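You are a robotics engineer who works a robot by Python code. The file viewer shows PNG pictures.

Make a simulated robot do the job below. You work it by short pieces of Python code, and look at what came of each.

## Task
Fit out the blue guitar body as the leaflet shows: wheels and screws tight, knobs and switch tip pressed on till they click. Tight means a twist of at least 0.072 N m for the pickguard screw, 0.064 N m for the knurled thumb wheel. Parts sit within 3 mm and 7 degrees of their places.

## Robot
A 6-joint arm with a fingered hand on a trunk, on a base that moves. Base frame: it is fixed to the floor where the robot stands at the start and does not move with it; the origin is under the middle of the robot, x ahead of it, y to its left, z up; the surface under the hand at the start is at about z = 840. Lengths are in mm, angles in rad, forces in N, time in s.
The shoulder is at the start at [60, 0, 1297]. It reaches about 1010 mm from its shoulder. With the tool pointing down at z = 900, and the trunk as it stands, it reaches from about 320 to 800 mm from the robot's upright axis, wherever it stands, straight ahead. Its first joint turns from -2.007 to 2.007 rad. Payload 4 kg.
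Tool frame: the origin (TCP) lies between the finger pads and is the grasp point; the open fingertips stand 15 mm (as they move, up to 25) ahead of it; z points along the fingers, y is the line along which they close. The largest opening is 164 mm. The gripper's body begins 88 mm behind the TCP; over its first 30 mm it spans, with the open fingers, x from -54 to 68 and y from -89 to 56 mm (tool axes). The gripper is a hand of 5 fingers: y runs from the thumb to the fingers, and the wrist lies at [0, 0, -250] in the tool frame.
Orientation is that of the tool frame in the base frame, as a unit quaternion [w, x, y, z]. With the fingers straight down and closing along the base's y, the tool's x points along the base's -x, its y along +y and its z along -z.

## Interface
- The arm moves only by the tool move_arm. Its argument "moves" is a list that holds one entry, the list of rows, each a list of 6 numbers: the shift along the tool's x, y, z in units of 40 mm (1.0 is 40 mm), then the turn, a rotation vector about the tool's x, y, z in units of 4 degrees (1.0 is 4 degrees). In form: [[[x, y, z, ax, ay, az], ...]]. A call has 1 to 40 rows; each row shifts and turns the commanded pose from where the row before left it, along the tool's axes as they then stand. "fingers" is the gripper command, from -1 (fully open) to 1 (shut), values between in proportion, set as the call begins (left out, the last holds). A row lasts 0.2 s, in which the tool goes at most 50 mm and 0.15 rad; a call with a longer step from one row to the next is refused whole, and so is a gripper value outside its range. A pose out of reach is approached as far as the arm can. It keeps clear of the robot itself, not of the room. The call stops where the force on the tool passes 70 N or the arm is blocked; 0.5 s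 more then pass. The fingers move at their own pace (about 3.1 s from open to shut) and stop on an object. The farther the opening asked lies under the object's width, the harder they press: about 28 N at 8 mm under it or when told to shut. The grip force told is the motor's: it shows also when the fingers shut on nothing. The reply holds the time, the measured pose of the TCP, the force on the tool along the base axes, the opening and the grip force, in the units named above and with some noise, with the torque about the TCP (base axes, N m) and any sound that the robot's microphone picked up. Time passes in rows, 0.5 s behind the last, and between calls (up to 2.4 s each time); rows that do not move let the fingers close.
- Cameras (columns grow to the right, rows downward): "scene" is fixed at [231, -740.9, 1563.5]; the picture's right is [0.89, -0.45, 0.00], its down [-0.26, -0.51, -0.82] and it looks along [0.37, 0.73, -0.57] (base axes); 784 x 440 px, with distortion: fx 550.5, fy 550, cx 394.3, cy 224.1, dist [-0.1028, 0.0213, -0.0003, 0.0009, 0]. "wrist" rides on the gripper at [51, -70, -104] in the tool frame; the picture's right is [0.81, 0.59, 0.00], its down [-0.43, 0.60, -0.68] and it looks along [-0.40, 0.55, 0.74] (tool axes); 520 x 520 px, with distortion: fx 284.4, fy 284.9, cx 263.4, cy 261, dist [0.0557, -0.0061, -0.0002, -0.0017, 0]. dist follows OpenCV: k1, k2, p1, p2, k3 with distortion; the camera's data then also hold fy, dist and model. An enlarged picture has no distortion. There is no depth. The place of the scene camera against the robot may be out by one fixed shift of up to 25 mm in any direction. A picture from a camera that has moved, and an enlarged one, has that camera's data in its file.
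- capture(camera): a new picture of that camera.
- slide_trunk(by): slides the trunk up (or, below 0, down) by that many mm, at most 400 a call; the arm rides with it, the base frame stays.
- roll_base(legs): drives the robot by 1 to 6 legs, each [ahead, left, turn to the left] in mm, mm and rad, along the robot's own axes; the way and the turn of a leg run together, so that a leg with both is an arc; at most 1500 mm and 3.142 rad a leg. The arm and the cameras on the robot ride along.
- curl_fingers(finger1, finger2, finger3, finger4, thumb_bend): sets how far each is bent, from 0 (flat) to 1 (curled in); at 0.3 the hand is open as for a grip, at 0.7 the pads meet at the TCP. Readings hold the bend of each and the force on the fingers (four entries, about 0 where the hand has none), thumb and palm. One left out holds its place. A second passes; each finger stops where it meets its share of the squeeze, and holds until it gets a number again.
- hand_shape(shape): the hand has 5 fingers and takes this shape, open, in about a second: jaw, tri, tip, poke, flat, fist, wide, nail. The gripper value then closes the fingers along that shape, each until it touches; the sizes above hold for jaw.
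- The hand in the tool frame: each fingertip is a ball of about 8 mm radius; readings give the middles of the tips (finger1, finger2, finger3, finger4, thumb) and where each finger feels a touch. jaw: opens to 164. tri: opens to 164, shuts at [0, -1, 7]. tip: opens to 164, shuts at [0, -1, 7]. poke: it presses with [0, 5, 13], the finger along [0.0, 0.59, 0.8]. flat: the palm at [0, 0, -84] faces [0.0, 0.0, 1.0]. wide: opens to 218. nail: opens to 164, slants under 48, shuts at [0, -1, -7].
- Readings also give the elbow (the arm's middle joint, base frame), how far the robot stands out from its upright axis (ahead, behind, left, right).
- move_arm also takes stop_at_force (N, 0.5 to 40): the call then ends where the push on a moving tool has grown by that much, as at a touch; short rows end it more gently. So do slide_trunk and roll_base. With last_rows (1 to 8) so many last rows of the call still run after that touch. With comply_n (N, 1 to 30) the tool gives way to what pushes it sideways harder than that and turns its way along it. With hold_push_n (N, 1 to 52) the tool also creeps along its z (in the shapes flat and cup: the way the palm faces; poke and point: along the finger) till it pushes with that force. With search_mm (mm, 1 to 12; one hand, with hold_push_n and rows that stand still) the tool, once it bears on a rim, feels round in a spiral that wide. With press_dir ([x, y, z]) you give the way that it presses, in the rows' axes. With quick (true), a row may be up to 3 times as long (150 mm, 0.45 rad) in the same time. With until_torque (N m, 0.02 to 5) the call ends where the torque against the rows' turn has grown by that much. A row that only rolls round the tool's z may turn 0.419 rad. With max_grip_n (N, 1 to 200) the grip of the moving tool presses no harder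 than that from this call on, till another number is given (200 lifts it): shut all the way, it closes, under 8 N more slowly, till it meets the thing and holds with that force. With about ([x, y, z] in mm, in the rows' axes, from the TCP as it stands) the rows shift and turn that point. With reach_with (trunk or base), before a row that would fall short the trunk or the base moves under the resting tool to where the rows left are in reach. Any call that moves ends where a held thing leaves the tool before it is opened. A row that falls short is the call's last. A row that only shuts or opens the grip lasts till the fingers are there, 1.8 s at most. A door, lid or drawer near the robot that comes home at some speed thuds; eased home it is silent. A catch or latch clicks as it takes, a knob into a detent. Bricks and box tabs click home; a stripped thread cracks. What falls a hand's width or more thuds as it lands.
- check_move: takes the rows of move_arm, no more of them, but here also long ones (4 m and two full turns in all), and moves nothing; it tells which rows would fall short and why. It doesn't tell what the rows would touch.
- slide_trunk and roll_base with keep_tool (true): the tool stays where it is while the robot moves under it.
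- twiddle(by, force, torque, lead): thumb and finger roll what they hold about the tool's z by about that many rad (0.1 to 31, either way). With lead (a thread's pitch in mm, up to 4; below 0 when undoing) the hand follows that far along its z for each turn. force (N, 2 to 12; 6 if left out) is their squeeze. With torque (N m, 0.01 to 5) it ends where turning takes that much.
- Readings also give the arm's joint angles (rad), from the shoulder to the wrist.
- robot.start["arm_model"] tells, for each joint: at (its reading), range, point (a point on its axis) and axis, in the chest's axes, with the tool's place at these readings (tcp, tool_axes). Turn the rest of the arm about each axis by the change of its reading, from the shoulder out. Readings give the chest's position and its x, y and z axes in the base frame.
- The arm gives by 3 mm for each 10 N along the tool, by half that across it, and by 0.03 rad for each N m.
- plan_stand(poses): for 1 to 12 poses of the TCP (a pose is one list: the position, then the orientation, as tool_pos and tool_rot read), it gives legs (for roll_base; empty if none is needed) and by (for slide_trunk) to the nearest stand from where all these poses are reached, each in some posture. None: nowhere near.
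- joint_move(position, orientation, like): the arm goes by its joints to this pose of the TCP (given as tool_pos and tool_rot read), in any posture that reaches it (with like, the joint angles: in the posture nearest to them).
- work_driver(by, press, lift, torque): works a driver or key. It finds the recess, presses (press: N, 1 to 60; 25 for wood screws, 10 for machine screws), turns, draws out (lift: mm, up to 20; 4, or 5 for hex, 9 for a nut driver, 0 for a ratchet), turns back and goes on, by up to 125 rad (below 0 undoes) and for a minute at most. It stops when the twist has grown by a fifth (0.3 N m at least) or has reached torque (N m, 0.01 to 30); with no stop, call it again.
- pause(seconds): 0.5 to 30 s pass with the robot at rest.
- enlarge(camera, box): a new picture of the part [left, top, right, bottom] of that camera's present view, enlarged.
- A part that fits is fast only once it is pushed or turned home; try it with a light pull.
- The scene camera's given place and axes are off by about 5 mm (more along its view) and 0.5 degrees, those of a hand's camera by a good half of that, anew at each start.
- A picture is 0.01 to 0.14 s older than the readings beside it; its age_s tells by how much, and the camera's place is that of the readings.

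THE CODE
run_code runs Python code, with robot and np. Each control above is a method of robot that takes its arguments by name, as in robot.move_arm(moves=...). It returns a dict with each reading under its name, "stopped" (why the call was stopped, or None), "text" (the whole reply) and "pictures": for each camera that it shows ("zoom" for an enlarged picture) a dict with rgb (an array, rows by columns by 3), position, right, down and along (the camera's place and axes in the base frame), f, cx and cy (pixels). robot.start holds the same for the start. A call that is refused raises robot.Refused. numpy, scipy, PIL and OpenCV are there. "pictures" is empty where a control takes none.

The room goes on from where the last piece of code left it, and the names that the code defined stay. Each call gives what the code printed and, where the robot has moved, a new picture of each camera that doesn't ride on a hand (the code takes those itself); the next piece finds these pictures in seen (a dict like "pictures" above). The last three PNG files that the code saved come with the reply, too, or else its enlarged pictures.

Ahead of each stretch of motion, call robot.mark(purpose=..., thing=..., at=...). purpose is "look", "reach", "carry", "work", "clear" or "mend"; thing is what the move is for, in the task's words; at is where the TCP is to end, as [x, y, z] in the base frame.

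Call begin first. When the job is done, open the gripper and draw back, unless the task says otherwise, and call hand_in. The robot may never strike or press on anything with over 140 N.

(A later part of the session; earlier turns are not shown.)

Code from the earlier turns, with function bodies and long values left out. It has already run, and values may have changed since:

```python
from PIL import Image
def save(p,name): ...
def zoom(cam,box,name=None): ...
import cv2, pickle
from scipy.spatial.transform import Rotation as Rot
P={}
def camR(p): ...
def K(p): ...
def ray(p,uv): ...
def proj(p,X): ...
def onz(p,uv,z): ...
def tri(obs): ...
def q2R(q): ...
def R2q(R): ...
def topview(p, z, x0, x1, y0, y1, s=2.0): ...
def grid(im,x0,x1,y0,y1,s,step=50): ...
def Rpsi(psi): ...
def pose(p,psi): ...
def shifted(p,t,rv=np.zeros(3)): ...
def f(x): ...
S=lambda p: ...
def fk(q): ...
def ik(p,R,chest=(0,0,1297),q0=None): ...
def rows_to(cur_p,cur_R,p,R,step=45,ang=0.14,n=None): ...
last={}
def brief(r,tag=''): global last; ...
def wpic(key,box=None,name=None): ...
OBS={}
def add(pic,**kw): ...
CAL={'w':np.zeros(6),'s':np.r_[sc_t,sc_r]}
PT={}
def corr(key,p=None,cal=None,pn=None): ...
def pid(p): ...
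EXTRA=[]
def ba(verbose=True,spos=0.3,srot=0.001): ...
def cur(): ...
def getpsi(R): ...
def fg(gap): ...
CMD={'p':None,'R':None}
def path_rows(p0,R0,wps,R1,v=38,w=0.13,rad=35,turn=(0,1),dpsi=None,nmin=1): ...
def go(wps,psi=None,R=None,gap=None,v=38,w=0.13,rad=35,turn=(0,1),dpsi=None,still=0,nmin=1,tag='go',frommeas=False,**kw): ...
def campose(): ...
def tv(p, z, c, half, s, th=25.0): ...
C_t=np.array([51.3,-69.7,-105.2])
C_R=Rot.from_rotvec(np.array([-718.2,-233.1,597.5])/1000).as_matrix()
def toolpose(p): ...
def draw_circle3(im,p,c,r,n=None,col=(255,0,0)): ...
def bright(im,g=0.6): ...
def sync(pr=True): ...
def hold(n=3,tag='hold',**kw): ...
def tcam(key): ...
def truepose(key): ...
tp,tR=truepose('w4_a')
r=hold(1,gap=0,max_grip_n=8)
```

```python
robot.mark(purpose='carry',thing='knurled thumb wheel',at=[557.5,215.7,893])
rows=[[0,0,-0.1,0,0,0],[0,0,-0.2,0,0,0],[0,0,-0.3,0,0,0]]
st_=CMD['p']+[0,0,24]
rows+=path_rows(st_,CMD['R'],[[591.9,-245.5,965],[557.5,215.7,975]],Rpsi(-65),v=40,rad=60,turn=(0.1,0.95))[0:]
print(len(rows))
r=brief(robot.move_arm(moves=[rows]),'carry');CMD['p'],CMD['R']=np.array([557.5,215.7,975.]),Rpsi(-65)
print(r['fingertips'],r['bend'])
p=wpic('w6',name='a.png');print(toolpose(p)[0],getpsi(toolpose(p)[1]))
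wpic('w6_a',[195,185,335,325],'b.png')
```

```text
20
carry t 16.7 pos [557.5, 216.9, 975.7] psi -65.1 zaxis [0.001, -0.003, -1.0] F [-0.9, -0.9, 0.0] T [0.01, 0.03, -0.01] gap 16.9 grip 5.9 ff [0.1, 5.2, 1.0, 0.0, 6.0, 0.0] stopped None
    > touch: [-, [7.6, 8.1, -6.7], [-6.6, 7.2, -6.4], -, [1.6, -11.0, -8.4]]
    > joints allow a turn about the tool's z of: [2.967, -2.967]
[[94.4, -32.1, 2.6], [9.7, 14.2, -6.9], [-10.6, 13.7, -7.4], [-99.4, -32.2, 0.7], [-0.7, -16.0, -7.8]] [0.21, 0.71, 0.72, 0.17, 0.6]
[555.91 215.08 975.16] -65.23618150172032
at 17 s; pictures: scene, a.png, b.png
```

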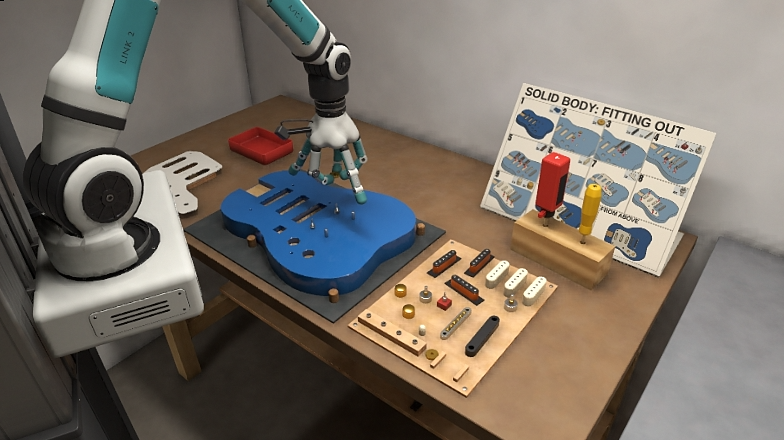

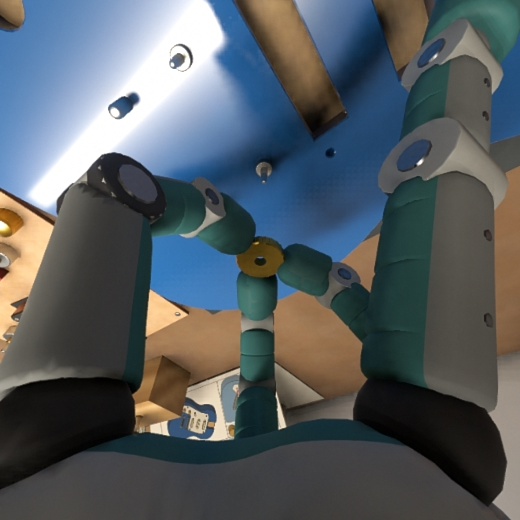

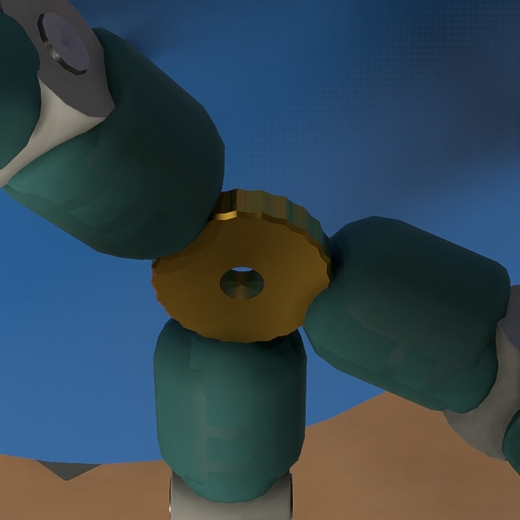

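```python
wpic('w6_b',[240,100,360,220],'a.png')
wpic('w6_c',[95,25,205,135],'b.png')
P['s6']=zoom('scene',[275,165,405,238],'c.png')
```

```text
at 17 s; pictures: a.png, b.png, c.png
```

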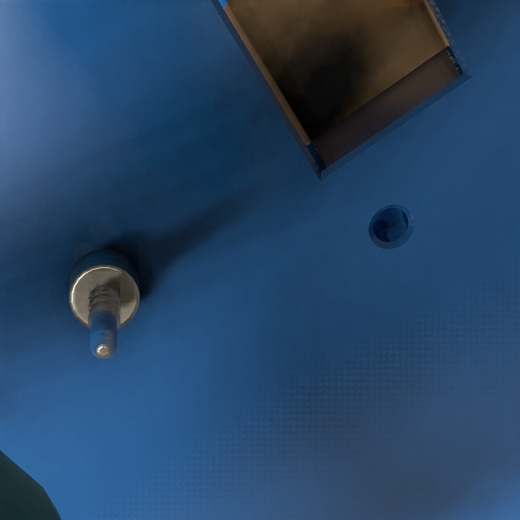

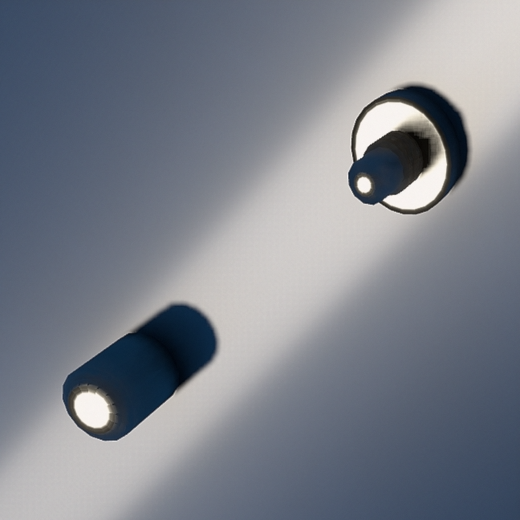

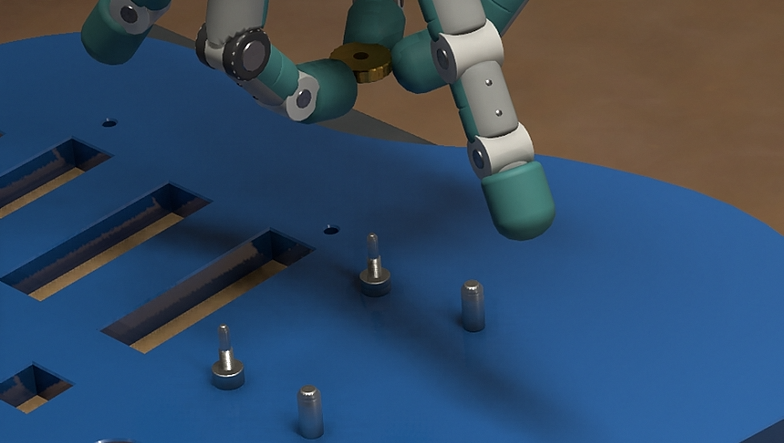

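```python
add('w6_b',postF=(103,352),colF=(104,295),h_FR=(391,227),k3FR=(320,179),k3FL=(470,76))
add('w6_c',postN=(364,185),colN=(399,157),studN=(92,409))
add('s_posts',k3FR=(376,128),k3FL=(332,107),colF=(436,156),colN=(288,247),postF=(433,114),postN=(284,205))
add('s6',held1=(360.5,55),postF=(373,235),postN=(223.5,326),studF=(472,284.5),studN=(308.5,389.5),h_FR=(331,230))
add('w6_a',held1=(241.5,283))
EXTRA.append(lambda X,c:np.array([X['postF'][2]-X['postN'][2],X['colF'][2]-X['colN'][2],X['k3FR'][2]-X['h_FR'][2],X['k3FL'][2]-X['h_FR'][2]])/0.2)
EXTRA.append(lambda X,c:np.r_[(X['postF']-X['colF'])[:2],(X['postN']-X['colN'])[:2]]/0.15)
ba(spos=0.5,srot=0.002)
tp,tR=truepose('w6_a');print(tp,getpsi(tR),tR[:,2],'held',tR.T@(PT['held1']-tp))
tc=tcam('w5_a');print(onz(tc,(243,281.5),-8.9))
```

```text
wrist [ 1.74 -0.13  2.54] [ 0.18 -0.11 -0.13] sd [1.09 1.27 1.64] [0.13 0.14 0.17]
scene [ -0.65  10.92 -22.41] [0.29 0.08 0.58] cost 26.65466963164118 265
  off w_tray tlN [0.5  3.88]
brF [ 668.42 -133.07  853.08] +- [1.08 1.2  1.83]
brN [ 601.34 -165.95  853.06] +- [0.96 1.14 1.83]
colF [556.04 217.13 894.7 ] +- [1.15 1.11 1.73]
colN [489.48 185.56 894.8 ] +- [1.21 1.17 1.72]
h_FR [555.73 262.13 889.55] +- [1.25 1.21 1.92]
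held1 [556.01 215.83 985.94] +- [1.19 1.02 1.64]
k3FL [536.14 273.9  889.48] +- [1.3  1.26 1.93]
k3FR [546.35 251.98 889.58] +- [1.24 1.2  1.92]
nNE [ 853.14 -144.78  844.82] +- [1.62 1.08 1.77]
nNW [754.98  63.13 844.82] +- [1.35 1.53 1.76]
nSE [ 573.39 -277.    844.82] +- [1.03 1.18 1.75]
nSW [475.38 -69.5  844.82] +- [1.11 1.59 1.76]
postF [556.15 217.09 912.47] +- [1.15 1.1  1.68]
postN [489.48 185.66 912.4 ] +- [1.21 1.17 1.66]
pot1T [618.2  -67.87 876.72] +- [2.6  4.81 5.6 ]
pot2T [ 744.19 -160.31  878.97] +- [2.92 2.37 3.98]
sc1 [500.07 -73.75 860.85] +- [1.12 1.62 1.91]
sc2 [ 514.48 -104.68  860.85] +- [1.11 1.54 1.91]
sc3 [ 528.78 -135.5   860.86] +- [0.97 1.37 1.91]
sc4 [ 543.37 -166.09  860.85] +- [0.97 1.24 1.9 ]
studF [578.53 179.17 906.83] +- [1.1  1.26 1.62]
studN [504.49 144.48 906.82] +- [1.11 1.15 1.59]
swT [640.19 -98.96 877.79] +- [1.12 1.63 1.99]
tipT [ 571.19 -141.24  859.5 ] +- [0.99 1.44 1.97]
tlF [ 694.76 -179.76  857.81] +- [1.06 0.99 1.7 ]
tlN [ 622.18 -217.92  857.81] +- [0.96 1.08 1.68]
wh1 [ 561.28 -193.57  849.34] +- [0.96 1.17 1.68]
wh2 [ 591.78 -245.77  857.33] +- [0.97 1.13 1.67]
[556.01 215.11 975.3 ] -65.21763396346405 [ 0. -0. -1.] held [  0.63   0.3  -10.64]
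[-0.02  1.44 -8.9 ]
at 17 s; pictures: none, as the robot has not moved
```

```python
robot.mark(purpose='carry',thing='knurled thumb wheel',at=[555.5,216.8,899])
off=np.array([556.3,215.5,975.4])-CMD['p'];print(off)
go([np.array([555.5,216.8,912])-off],v=18)
p=wpic('w7_a',[205,190,325,310],'a.png');print(toolpose(p)[0])
P['s7']=zoom('scene',[275,165,405,238]);Image.fromarray(P['s7']['rgb'][110:330,220:550]).resize((990,660),Image.BICUBIC).save('b.png')
```

```text
[-1.2 -0.2  0.4]
go t 18.2 pos [558.3, 216.7, 911.6] psi -65.1 zaxis [-0.002, -0.003, -1.0] F [-0.4, 0.0, -0.6] T [0.01, 0.0, -0.02] gap 16.7 grip 5.7 ff [0.1, 4.6, 1.2, 0.0, 5.5, 0.2] stopped None
    > touch: [-, [8.3, 8.2, -7.3], [-6.3, 6.9, -7.7], -, [2.4, -10.8, -7.1]]
    > joints allow a turn about the tool's z of: [2.967, -2.967]
    err [ 1.6 -0.3  0. ]
[556.18 217.23 910.4 ]
at 18 s; pictures: scene, a.png, b.png
```

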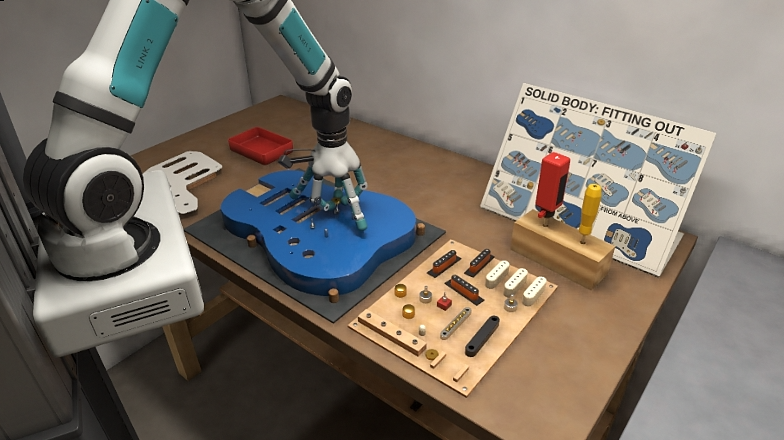

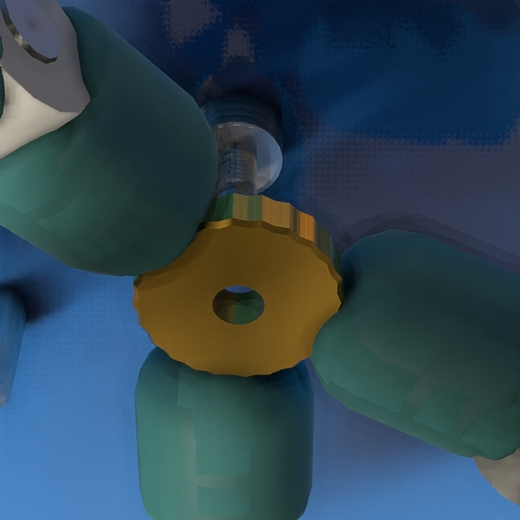

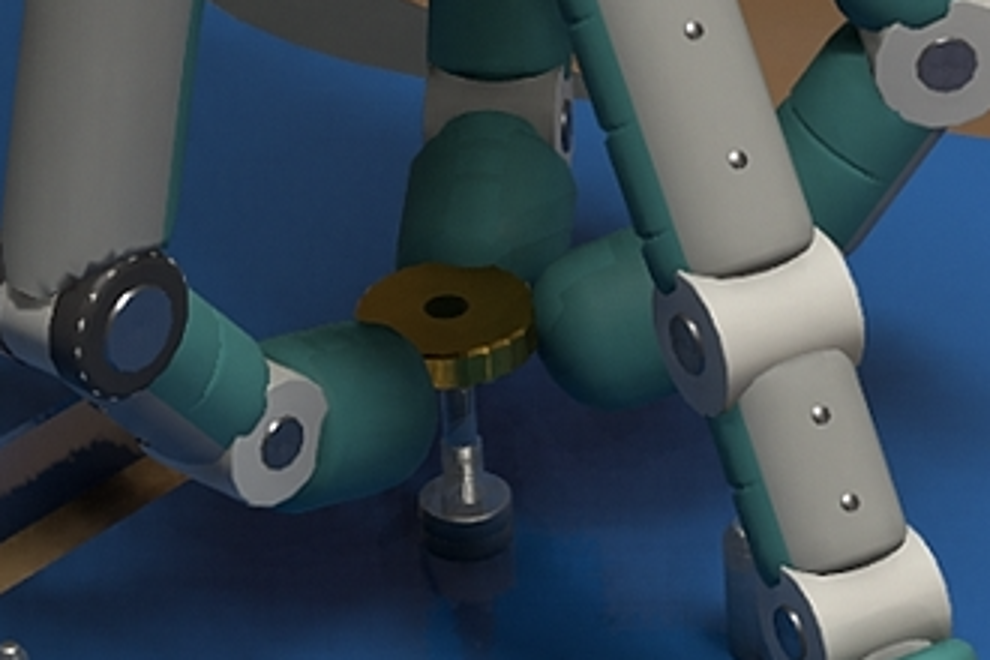

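```python
add('w7_a',held2=(238,304),colF=(239.5,158.5))
add('s7',held2=(220+446/3-0.33,110+306/3-0.33))
ba(verbose=['held2','postF','colF'],spos=0.5,srot=0.002)
tp,tR=truepose('w7_a');print(tp,'held in tool',tR.T@(PT['held2']-tp),'hole - post',PT['held2']-PT['postF'])
p=corr('w7_a');im=bright(p['rgb']);draw_circle3(im,p,PT['colF'],5.0,[0,0,1]);draw_circle3(im,p,PT['held2'],11,[0,0,1]);draw_circle3(im,p,PT['postF'],2.2,[0,0,1])
Image.fromarray(cv2.resize(im,None,fx=1.6,fy=1.6)).save('a.png')
```

```text
wrist [ 1.77 -0.2   2.4 ] [ 0.18 -0.12 -0.14] sd [1.08 1.27 1.62] [0.13 0.14 0.17]
scene [ -0.74  10.9  -22.19] [0.27 0.08 0.58] cost 27.764857900617624 277
  off w_tray tlN [0.5  3.88]
colF [556.19 217.41 894.49] +- [1.07 1.   1.68]
held2 [555.16 217.93 921.36] +- [1.12 0.98 1.69]
postF [556.28 217.36 912.18] +- [1.06 1.   1.64]
[556.07 217.04 910.44] held in tool [  1.16  -0.5  -10.92] hole - post [-1.13  0.57  9.18]
at 18 s; pictures: a.png
```

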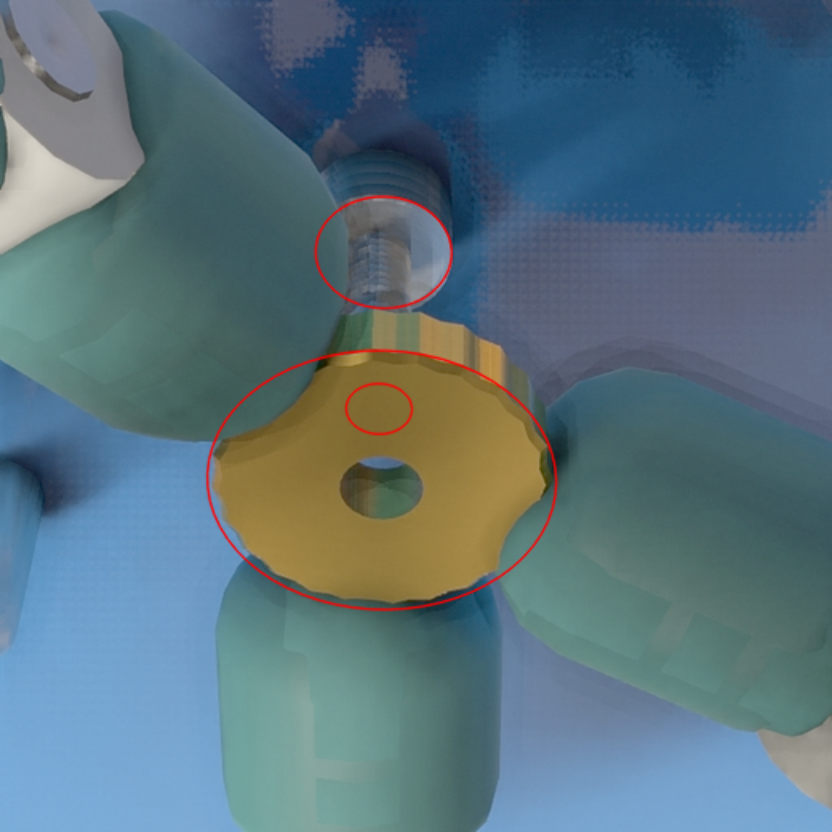

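```python
robot.mark(purpose='carry',thing='knurled thumb wheel',at=[557,216.5,897])
c0=CMD['p'].copy()
r=go([c0+[1.3,-0.6,-1.5],c0+[1.3,-0.6,-16]],v=1.5,rad=1,stop_at_force=3)
print(r['fingertips'],r['bend'])
p=wpic('w8_a',[205,190,325,310],'a.png');print(toolpose(p)[0])
P['s8']=zoom('scene',[275,165,405,238]);Image.fromarray(P['s8']['rgb'][130:350,220:550]).resize((990,660),Image.BICUBIC).save('b.png')
```

```text
go t 21.0 pos [558.5, 215.4, 896.6] psi -65.1 zaxis [0.001, -0.003, -1.0] F [-1.3, 0.0, 0.0] T [0.01, -0.03, 0.03] gap 16.7 grip 5.5 ff [0.0, 4.7, 1.3, 0.2, 5.8, 0.0] stopped None
    > touch: [-, [8.9, 8.1, -6.6], [-6.3, 6.9, -6.8], -, [2.5, -12.6, -7.3]]
    > joints allow a turn about the tool's z of: [2.967, -2.967]
    err [ 0.5 -1.   1. ]
[[97.9, -31.8, 0.8], [10.4, 12.4, -6.8], [-9.3, 12.3, -7.3], [-99.4, -32.2, 0.7], [0.1, -16.5, -7.3]] [0.18, 0.71, 0.72, 0.17, 0.6]
[557.51 215.42 895.36]
at 21 s; pictures: scene, a.png, b.png
```

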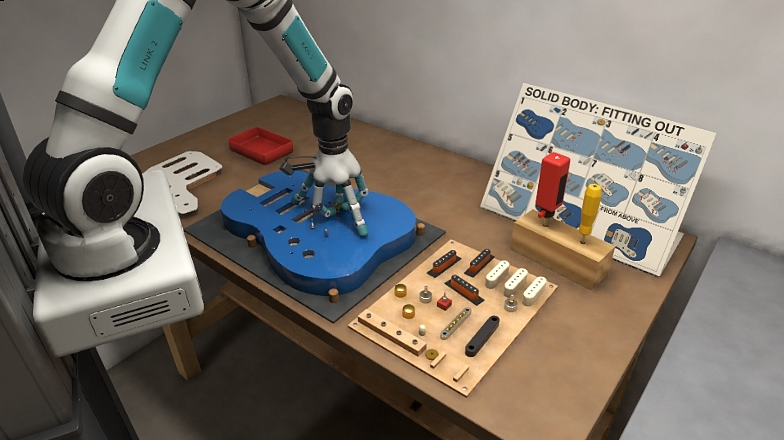

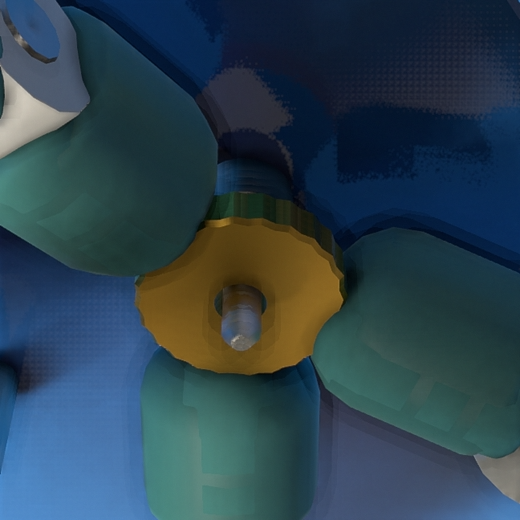

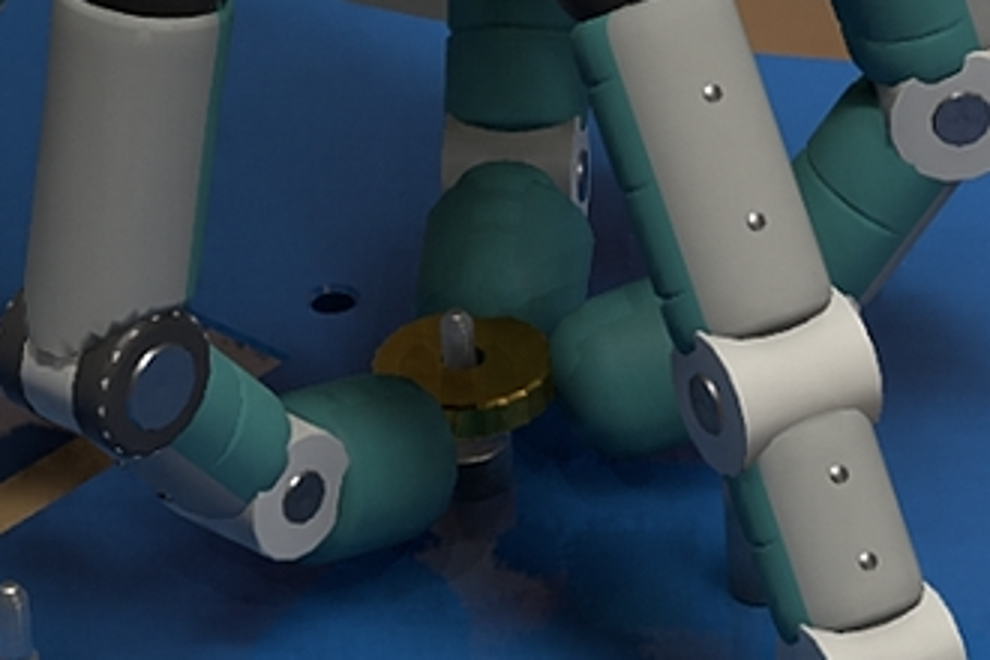

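```python
def crop(im,box,s,g=0.7): 
    return cv2.resize(bright(np.asarray(im)[box[1]:box[3],box[0]:box[2]],g),None,fx=s,fy=s,interpolation=cv2.INTER_CUBIC)
a=crop(P['w7_a']['rgb'],[190,100,290,220],6);b=crop(P['w6_b']['rgb'],[55,245,155,365],6)
Image.fromarray(np.hstack([a,b])).save('a.png')
Image.fromarray(crop(P['s8']['rgb'],[185,315,265,400],9)).save('b.png')
```

```text
at 21 s; pictures: a.png, b.png
```

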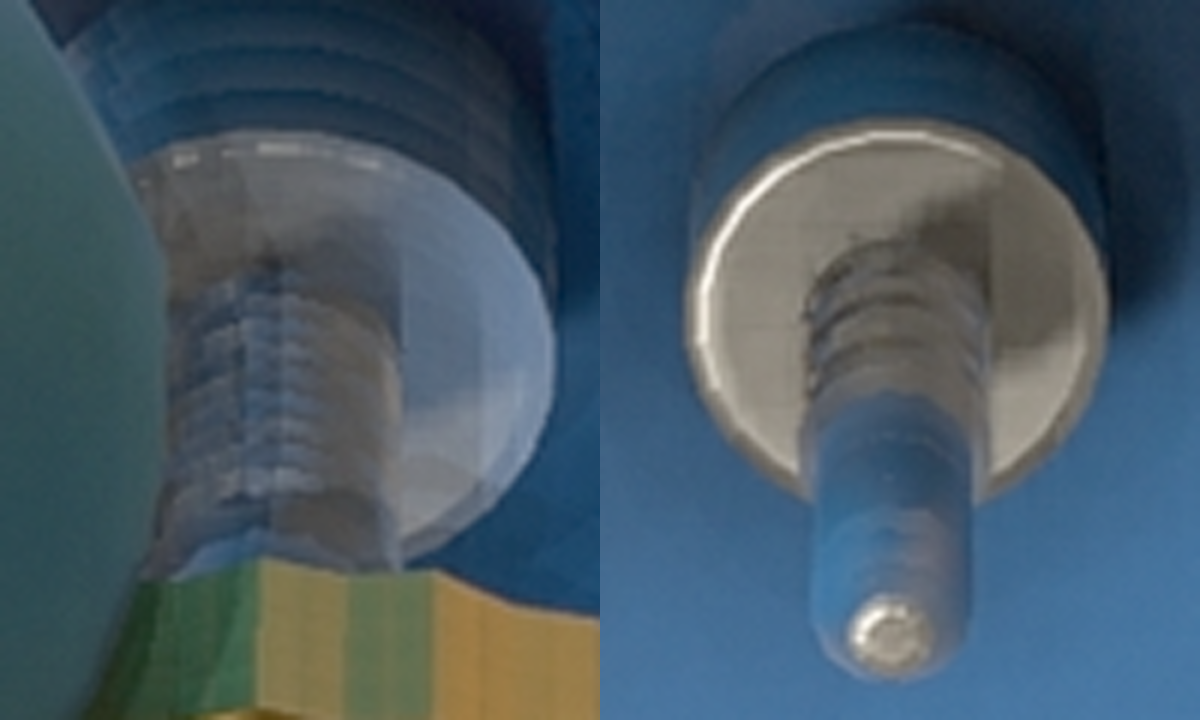

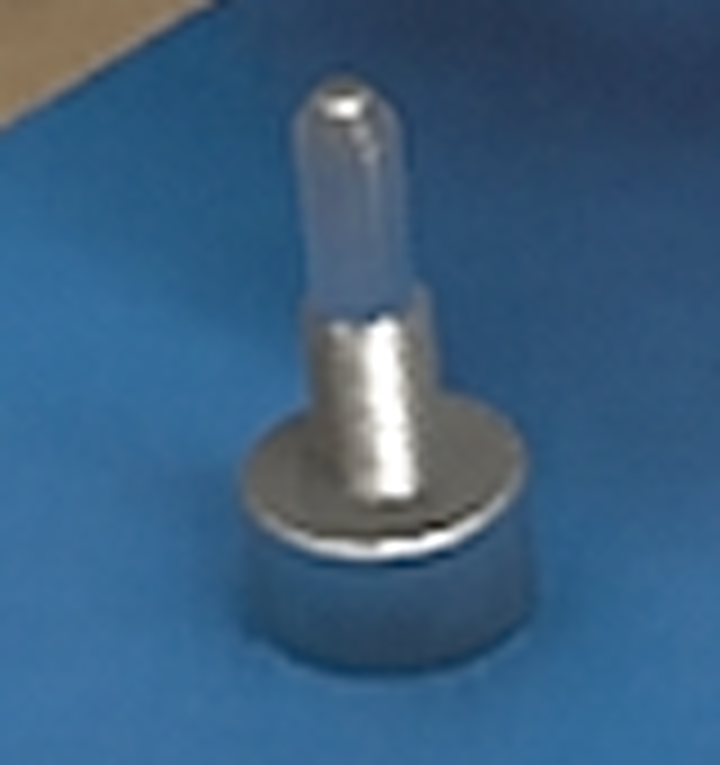

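```python
robot.mark(purpose='carry',thing='knurled thumb wheel',at=[557,216,892])
c0=CMD['p'].copy()
r=go([c0+[-0.5,0.3,-5]],v=1.0,stop_at_force=2.5,still=0)
print(r['fingertips'],r['bend'])
p=wpic('w9_a',[205,190,325,310],'a.png');print(toolpose(p)[0])
P['s9']=zoom('scene',[275,165,405,238]);Image.fromarray(P['s9']['rgb'][130:350,220:550]).resize((990,660),Image.BICUBIC).save('b.png')
```

```text
go t 22.7 pos [558.4, 216.3, 895.2] psi -65.1 zaxis [-0.0, -0.004, -1.0] F [-0.8, 0.7, 1.2] T [-0.08, 0.04, -0.02] gap 17.1 grip 7.7 ff [1.6, 5.2, 2.0, 1.4, 7.3, 0.1] stopped stopped in row 6: the force on the tool changed by as much as was asked; the commanded pose now lies on the row's line, as far along as the tool got
    > touch: [[92.0, -31.0, 4.9], [8.4, 8.1, -6.9], [-5.7, 7.4, -8.4], [-101.1, -33.2, 5.6], [2.0, -11.6, -7.9]]
    > joints allow a turn about the tool's z of: [2.967, -2.967]
    > stopped in row 6: the force on the tool changed by as much as was asked; the commanded pose now lies on the row's line, as far along as the tool got
[[97.9, -31.8, 0.8], [11.4, 12.5, -6.7], [-9.4, 12.2, -8.3], [-100.6, -32.8, -1.2], [1.0, -16.6, -8.2]] [0.18, 0.71, 0.72, 0.16, 0.6]
[557.92 217.4  892.61]
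at 23 s; pictures: scene, a.png, b.png
```

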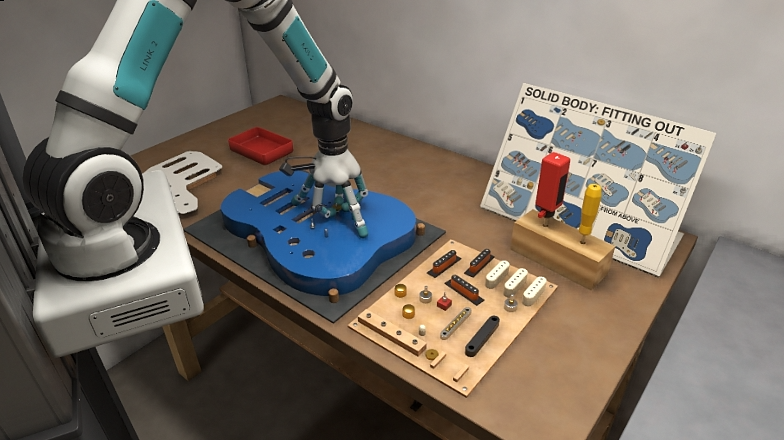

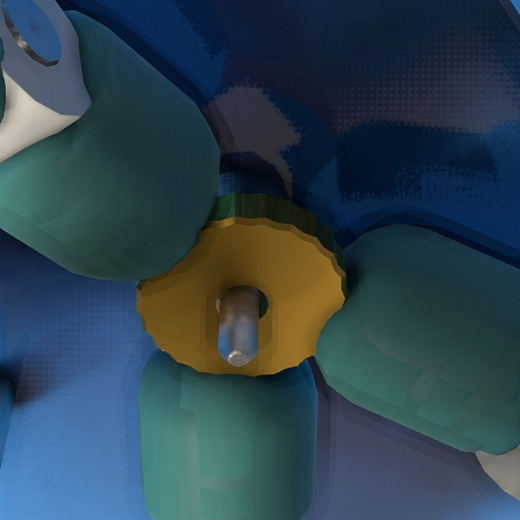

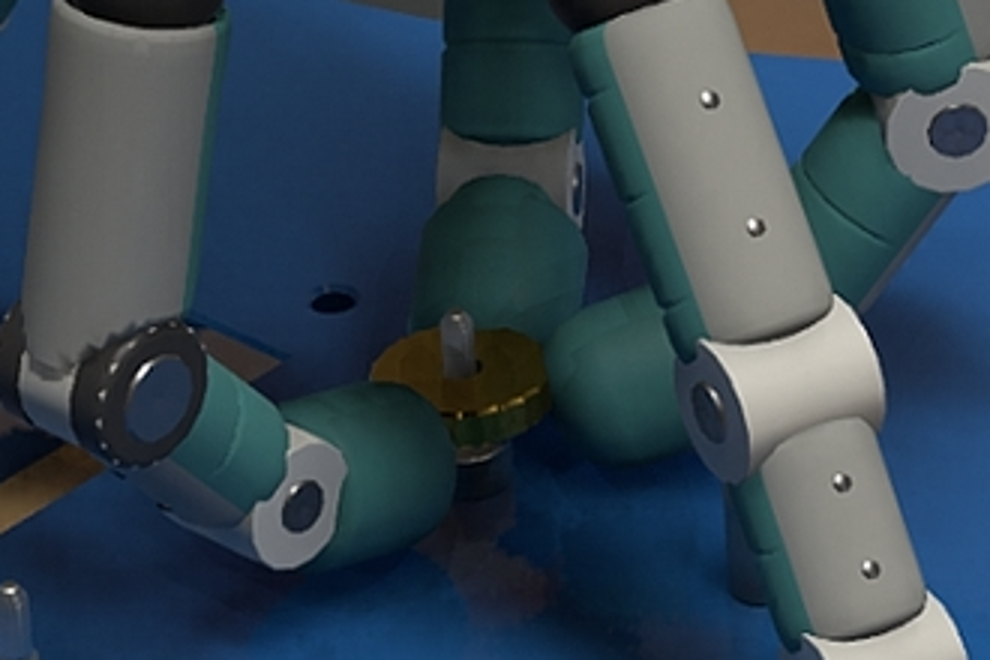

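```python
robot.mark(purpose='work',thing='knurled thumb wheel',at=[557,216.5,893])
r=hold(1,gap=28,max_grip_n=200);print(r['fingertips'],r['bend'])
p=wpic('w10_a',[205,190,325,310],'a.png');print(toolpose(p)[0])
P['s10']=zoom('scene',[275,165,405,238]);Image.fromarray(P['s10']['rgb'][130:350,220:550]).resize((990,660),Image.BICUBIC).save('b.png')
```

```text
hold t 23.8 pos [558.8, 216.6, 895.1] psi -65.2 zaxis [-0.002, -0.006, -1.0] F [-0.6, 0.7, 0.6] T [-0.01, -0.01, -0.01] gap 28.0 grip 0.1 ff [0.5, 0.1, 0.1, 0.3, 0.0, 0.0] stopped None
    > mean force: [-0.66, 0.59, 1.61]
    > touch: [[92.4, -32.1, 4.5], -, -, [-101.8, -32.8, 6.2], -]
    > joints allow a turn about the tool's z of: [2.967, -2.967]
[[97.9, -31.8, 0.8], [14.8, 18.4, -6.9], [-13.7, 17.0, -7.0], [-102.6, -32.9, -1.6], [0.6, -21.7, -6.6]] [0.19, 0.69, 0.7, 0.15, 0.57]
[558.21 217.63 892.5 ]
at 24 s; pictures: scene, a.png, b.png
```

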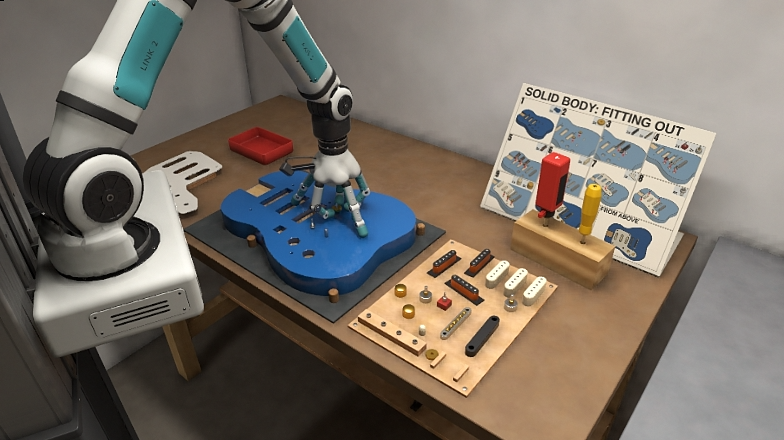

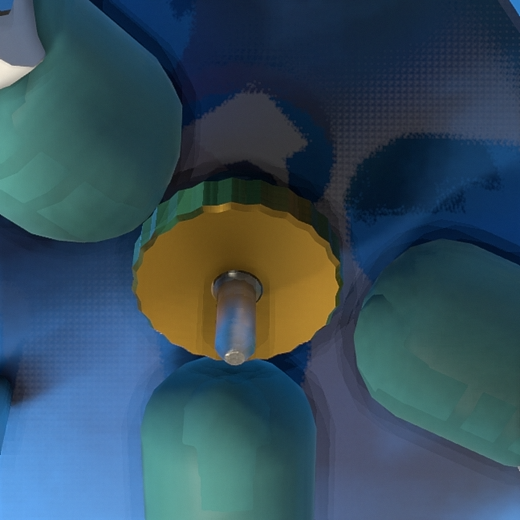

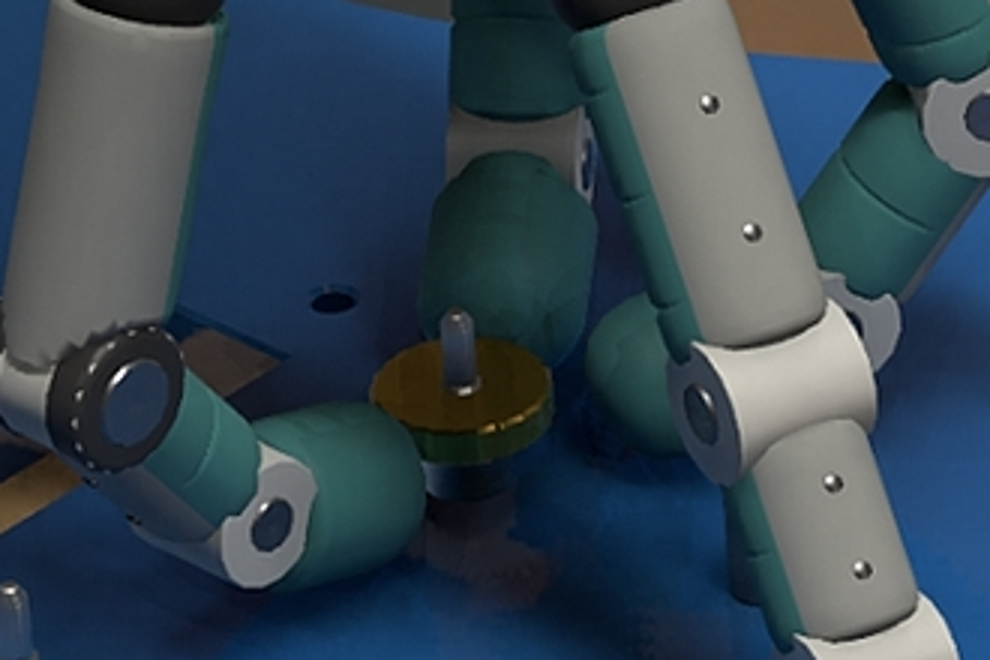

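```python
r=brief(robot.curl_fingers(finger1=0,finger4=0),'curl');print(r['fingertips'],r['bend'])
tc=tcam('w10_a')
add('w10_a',postF=(234,357),whF0=(237,287));add('s10',whF0=(220+461/3-0.33,130+385/3-0.33))
ba(verbose=['whF0','postF','colF'],spos=0.5,srot=0.002)
tp,tR=truepose('w10_a');print(tp,tR[:,2],'wheel in tool',tR.T@(PT['whF0']-tp))
```

```text
curl t 25.1 pos [558.8, 216.4, 894.7] psi -65.1 zaxis [0.001, -0.003, -1.0] F [0.6, 0.6, -0.1] T [-0.02, 0.0, 0.0] gap 96.7 grip 0.0 ff [0.1, 0.0, 0.0, 0.0, 0.0, 0.0] stopped None
    > mean force: [-0.21, -0.14, -0.07]
[[111.8, -36.1, -9.0], [14.8, 18.4, -6.9], [-13.7, 17.0, -7.0], [-114.5, -37.2, -13.0], [0.1, -20.8, -6.3]] [0.07, 0.68, 0.7, 0.0, 0.58]
wrist [ 1.72 -0.15  2.41] [ 0.18 -0.1  -0.11] sd [1.07 1.27 1.62] [0.12 0.13 0.16]
scene [ -0.77  10.84 -22.28] [0.28 0.09 0.58] cost 28.945166931464833 289
  off w_tray tlN [0.5  3.88]
colF [556.3  217.8  894.36] +- [1.03 0.96 1.66]
postF [556.39 217.77 912.01] +- [1.03 0.96 1.61]
whF0 [556.13 217.96 902.22] +- [1.08 0.97 1.7 ]
[558.19 216.97 892.61] [-0. -0. -1.] wheel in tool [ 1.73 -1.48 -9.61]
at 25 s; pictures: scene
```

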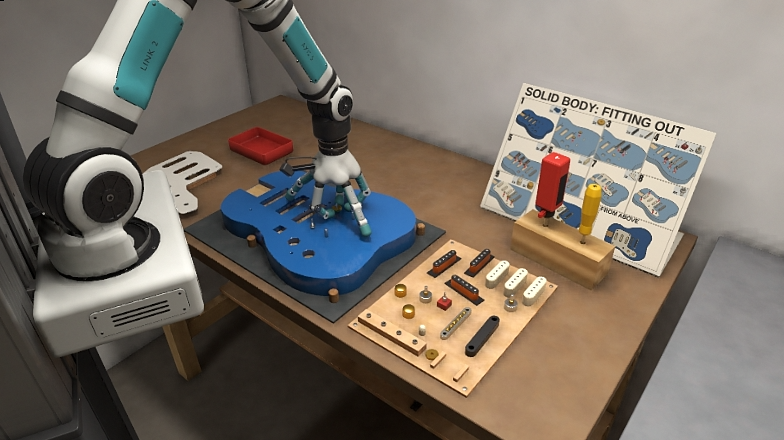

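```python
robot.mark(purpose='work',thing='knurled thumb wheel',at=[557,217,891])
r=brief(robot.move_arm(moves=[[[0.8/40,-1.3/40,0,0,0,0]]],fingers=fg(25)),'centre');print(r['bend'])
r=brief(robot.twiddle(by=25,force=8,torque=0.09,lead=0.8),'twiddle');print(r['fingertips'],r['bend'])
p=wpic('w11_a',[205,190,325,310],'a.png');print(toolpose(p)[0],getpsi(toolpose(p)[1]))
P['s11']=zoom('scene',[275,165,405,238]);Image.fromarray(P['s11']['rgb'][130:350,220:550]).resize((990,660),Image.BICUBIC).save('b.png')
```

```text
centre t 25.6 pos [556.7, 215.4, 893.8] psi -65.1 zaxis [0.001, -0.003, -1.0] F [0.4, 0.2, 0.5] T [-0.02, -0.01, 0.02] gap 25.7 grip 0.0 ff [0.0, 0.0, 0.0, 0.0, 0.0, 0.0] stopped None
    > joints allow a turn about the tool's z of: [2.967, -2.967]
[0.0, 0.7, 0.7, 0.0, 0.58]
twiddle t 39.5 pos [555.9, 215.7, 898.7] psi -84.9 zaxis [-0.023, -0.028, -0.999] F [-1.5, 0.7, 0.7] T [0.13, 0.07, 0.14] gap 25.6 grip 0.1 ff [2.0, 0.0, 0.1, 0.1, 0.0, 0.0] stopped the twist at the wrist rose to the torque asked for
    > mean force: [-0.89, -0.27, 1.14]
    > touch: [[91.1, -27.5, 8.0], -, -, -, -]
    > fingers rolled: 0.314
    > strokes: 2
    > stopped: the twist at the wrist rose to the torque asked for
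[[91.9, -31.4, 3.2], [12.2, 18.2, -6.7], [-11.7, 17.1, -7.6], [-89.5, -29.0, 4.2], [0.3, -20.5, -8.1]] [0.24, 0.69, 0.7, 0.26, 0.58]
[556.14 216.31 896.55] -85.05047041182024
at 40 s; pictures: scene, a.png, b.png
```

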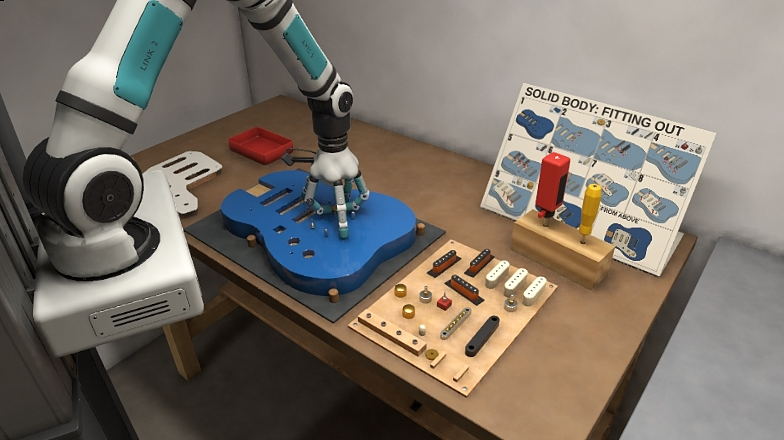

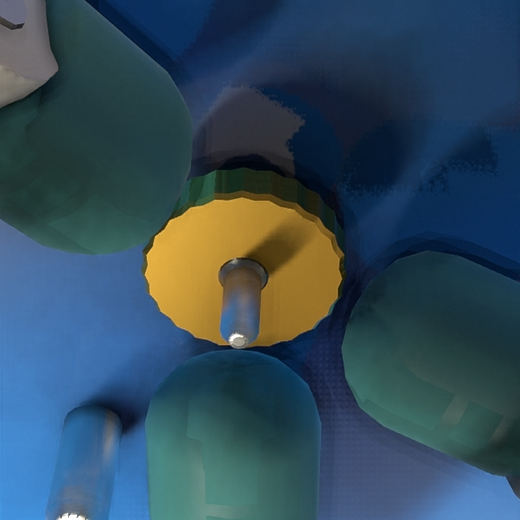

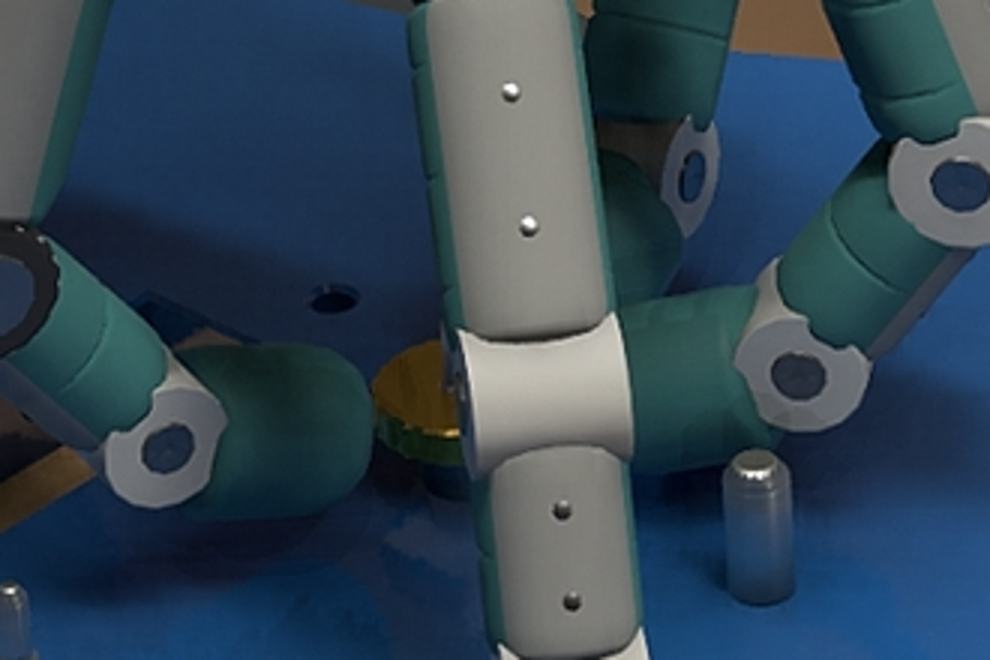

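```python
TH=25.1
ev=np.array([np.cos(np.radians(TH)),np.sin(np.radians(TH)),0]);eu=np.array([-ev[1],ev[0],0]);ez=np.array([0,0,1.])
def uv_(X,c): return np.array([(X-c)@eu,(X-c)@ev,X[2]])
# bar 1 top corners, block top corners
add('w_wheels',b1a=(327,189),b1b=(354,203),b1c=(296,337),b1d=(266,322),blkF=(408,379),blkN=(450,294))
add('w2_a',b1a=(262,198),b1b=(281,206),b1c=(230,301),b1d=(210,291),blkF=(306,331),blkN=(341,273))
add('s3',b1a=(79,274),b1b=(63,263))
add('s_t2',)
Image.fromarray(crop(P['s_t2']['rgb'],[130,110,400,330],3.5)).save('a.png')
ims=[]
for z in (843.8,849.3,852.5,858):
    im,back=tv(corr('w2_a'),z,PT['wh1'],50,5,TH);im=bright(im,0.8)
    for k in range(-4,5):
        cv2.line(im,(250+50*k,0),(250+50*k,499),(0,255,0) if k==0 else (0,120,0),1);cv2.line(im,(0,250+50*k),(499,250+50*k),(0,255,0) if k==0 else (0,120,0),1)
    cv2.putText(im,str(z),(5,20),0,0.6,(255,0,0),2);ims.append(im)
Image.fromarray(np.vstack([np.hstack(ims[:2]),np.hstack(ims[2:])])).save('b.png')
```

```text
at 40 s; pictures: a.png, b.png
```

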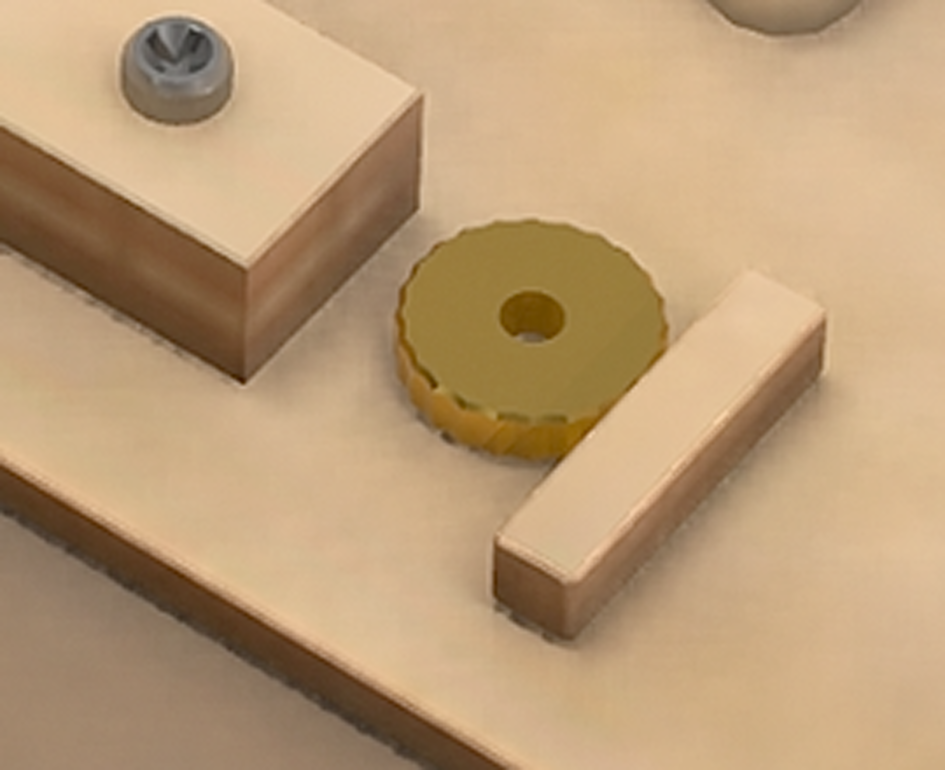

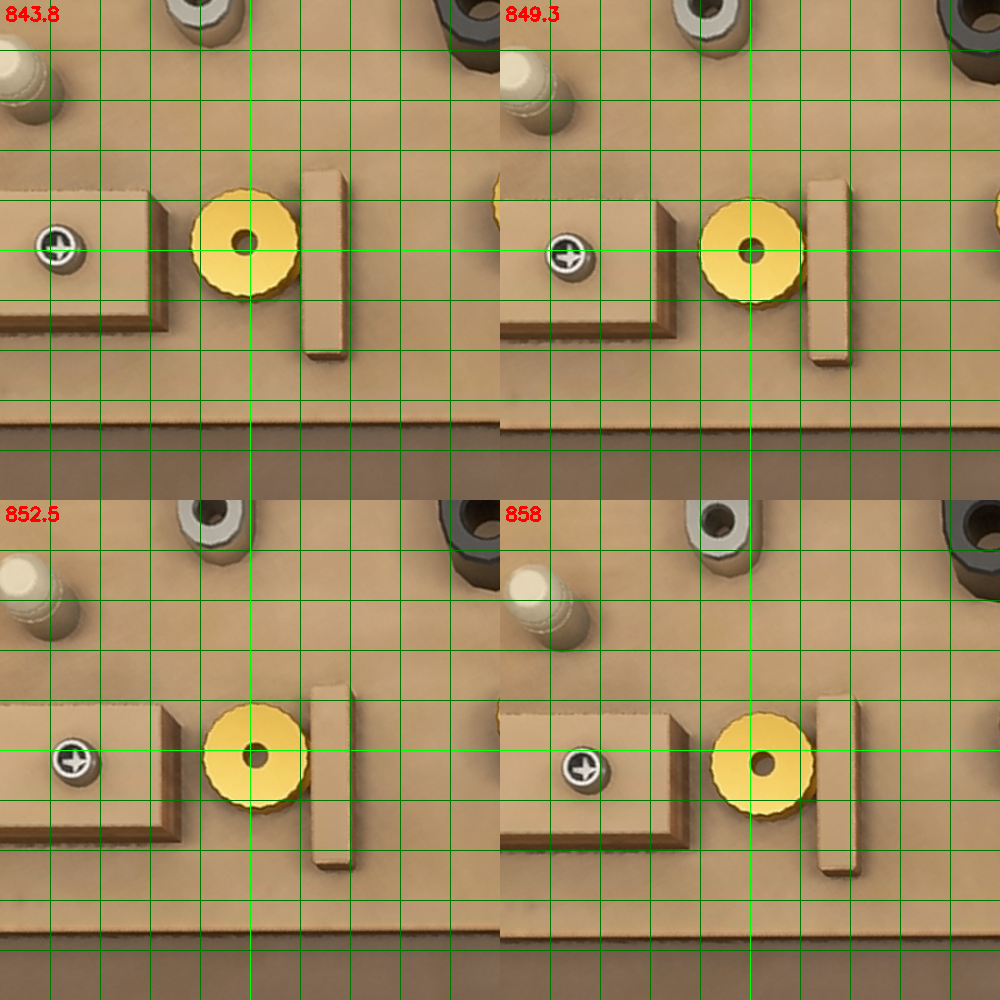

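```python
for k in [k for k in OBS if k[1] in('b1a','b1b','b1c','b1d','blkF','blkN')]: del OBS[k]
def dbox(X,lo,hi): return np.linalg.norm(np.maximum(0,np.maximum(np.array(lo)-X,X-np.array(hi))),axis=1)
def dcyl(X,c,r,h): return np.hypot(np.maximum(0,np.hypot(X[:,0]-c[0],X[:,1]-c[1])-r),np.maximum(0,X[:,2]-h))
def fingerpts(u0,v0,th,r,zc=8):
    out=[]
    for a in (36,-36,180):
        a=np.radians(a+th);s=np.linspace(0,28,8)
        out.append(np.c_[u0+(r+s*0.9)*np.sin(a),v0+(r+s*0.9)*np.cos(a),zc+s*0.42])
    return out
best=[]
for u0 in np.arange(-2,7,1.):
  for v0 in np.arange(0,12,1.):
    for th in range(-10,25,2):
      for ro in np.arange(21,32,1.):
        f0=fingerpts(u0,v0,th,ro)
        cw=min(np.hypot(*f[0,:2]) for f in f0)-18.3
        if cw<1.5: continue
        X=np.vstack([np.vstack(fingerpts(u0,v0,th,r)) for r in np.linspace(ro,18,4)])
        c=min(dbox(X,[-20,-22.4,0],[-12,13,8.3]).min(),dbox(X,[16.3,-16.5,0],[150,7.5,13.5]).min(),dbox(X,[8,47,0],[8,120,9]).min()-6.5,dcyl(X,(43.5,31),6,16).min())-8
        best.append((min(c,cw),c,cw,u0,v0,th,ro))
best.sort(reverse=True);print(np.array(best[:12]))
```

```text
[[ 3.87  3.87  4.06  4.    9.    0.   31.  ]
 [ 3.76  3.99  3.76  3.    9.    2.   31.  ]
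 [ 3.63  3.69  3.63  2.    9.    4.   31.  ]
 [ 3.61  3.61  3.7   2.    9.    2.   31.  ]
 [ 3.58  3.58  3.87  4.    9.    2.   31.  ]
 [ 3.45  3.45  3.9   3.    9.    0.   31.  ]
 [ 3.31  3.31  3.68  1.    9.    2.   31.  ]
 [ 3.31  3.31  4.26  4.    9.   -2.   31.  ]
 [ 3.3   3.3   5.24  5.    8.    0.   31.  ]
 [ 3.3   3.3   4.26  5.    9.    0.   31.  ]
 [ 3.3   3.3   4.26  5.    8.    0.   30.  ]
 [ 3.29  3.3   3.29  5.   10.    0.   31.  ]]
at 40 s; pictures: none, as the robot has not moved
```

```python
def sync2():
    tp,tR=toolpose(campose());p,R=cur()
    CMD['p']=(tp+p)/2;CMD['R']=Rot.from_matrix([tR,R]).mean().as_matrix();return CMD['p'],CMD['R']
c0,_=sync2()
G=PT['wh1']+3*eu+8.5*ev;print(G)
robot.mark(purpose='reach',thing='second knurled thumb wheel',at=[G[0],G[1],845])
r=go([[c0[0],c0[1],965],[G[0],G[1],950],[G[0],G[1],878]],psi=-64,turn=(0.1,0.8),rad=45,max_grip_n=200,gap=27)
print(r['fingertips'],r['bend'])
p=wpic('w12',name='a.png');print(toolpose(p)[0],getpsi(toolpose(p)[1]),toolpose(p)[1][:,2])
wpic('w12_a',[190,150,330,290],'b.png')
```

```text
[ 567.61 -187.33  849.37]
go t 43.5 pos [568.2, -188.0, 879.2] psi -63.8 zaxis [0.003, -0.002, -1.0] F [-0.2, 0.1, 0.6] T [0.01, 0.01, 0.02] gap 27.0 grip 0.1 ff [0.0, 0.1, 0.1, 0.0, 0.1, 0.0] stopped None
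    > joints allow a turn about the tool's z of: [3.84, -2.094]
    err [ 0.59 -0.67  1.2 ]
[[107.7, -36.0, -6.2], [13.0, 18.0, -6.8], [-11.7, 17.1, -7.6], [-112.9, -36.4, -11.2], [0.3, -20.5, -8.1]] [0.09, 0.69, 0.7, 0.0, 0.57]
[ 566.56 -188.7   878.65] -63.79250446615161 [ 0. -0. -1.]
at 44 s; pictures: scene, a.png, b.png
```

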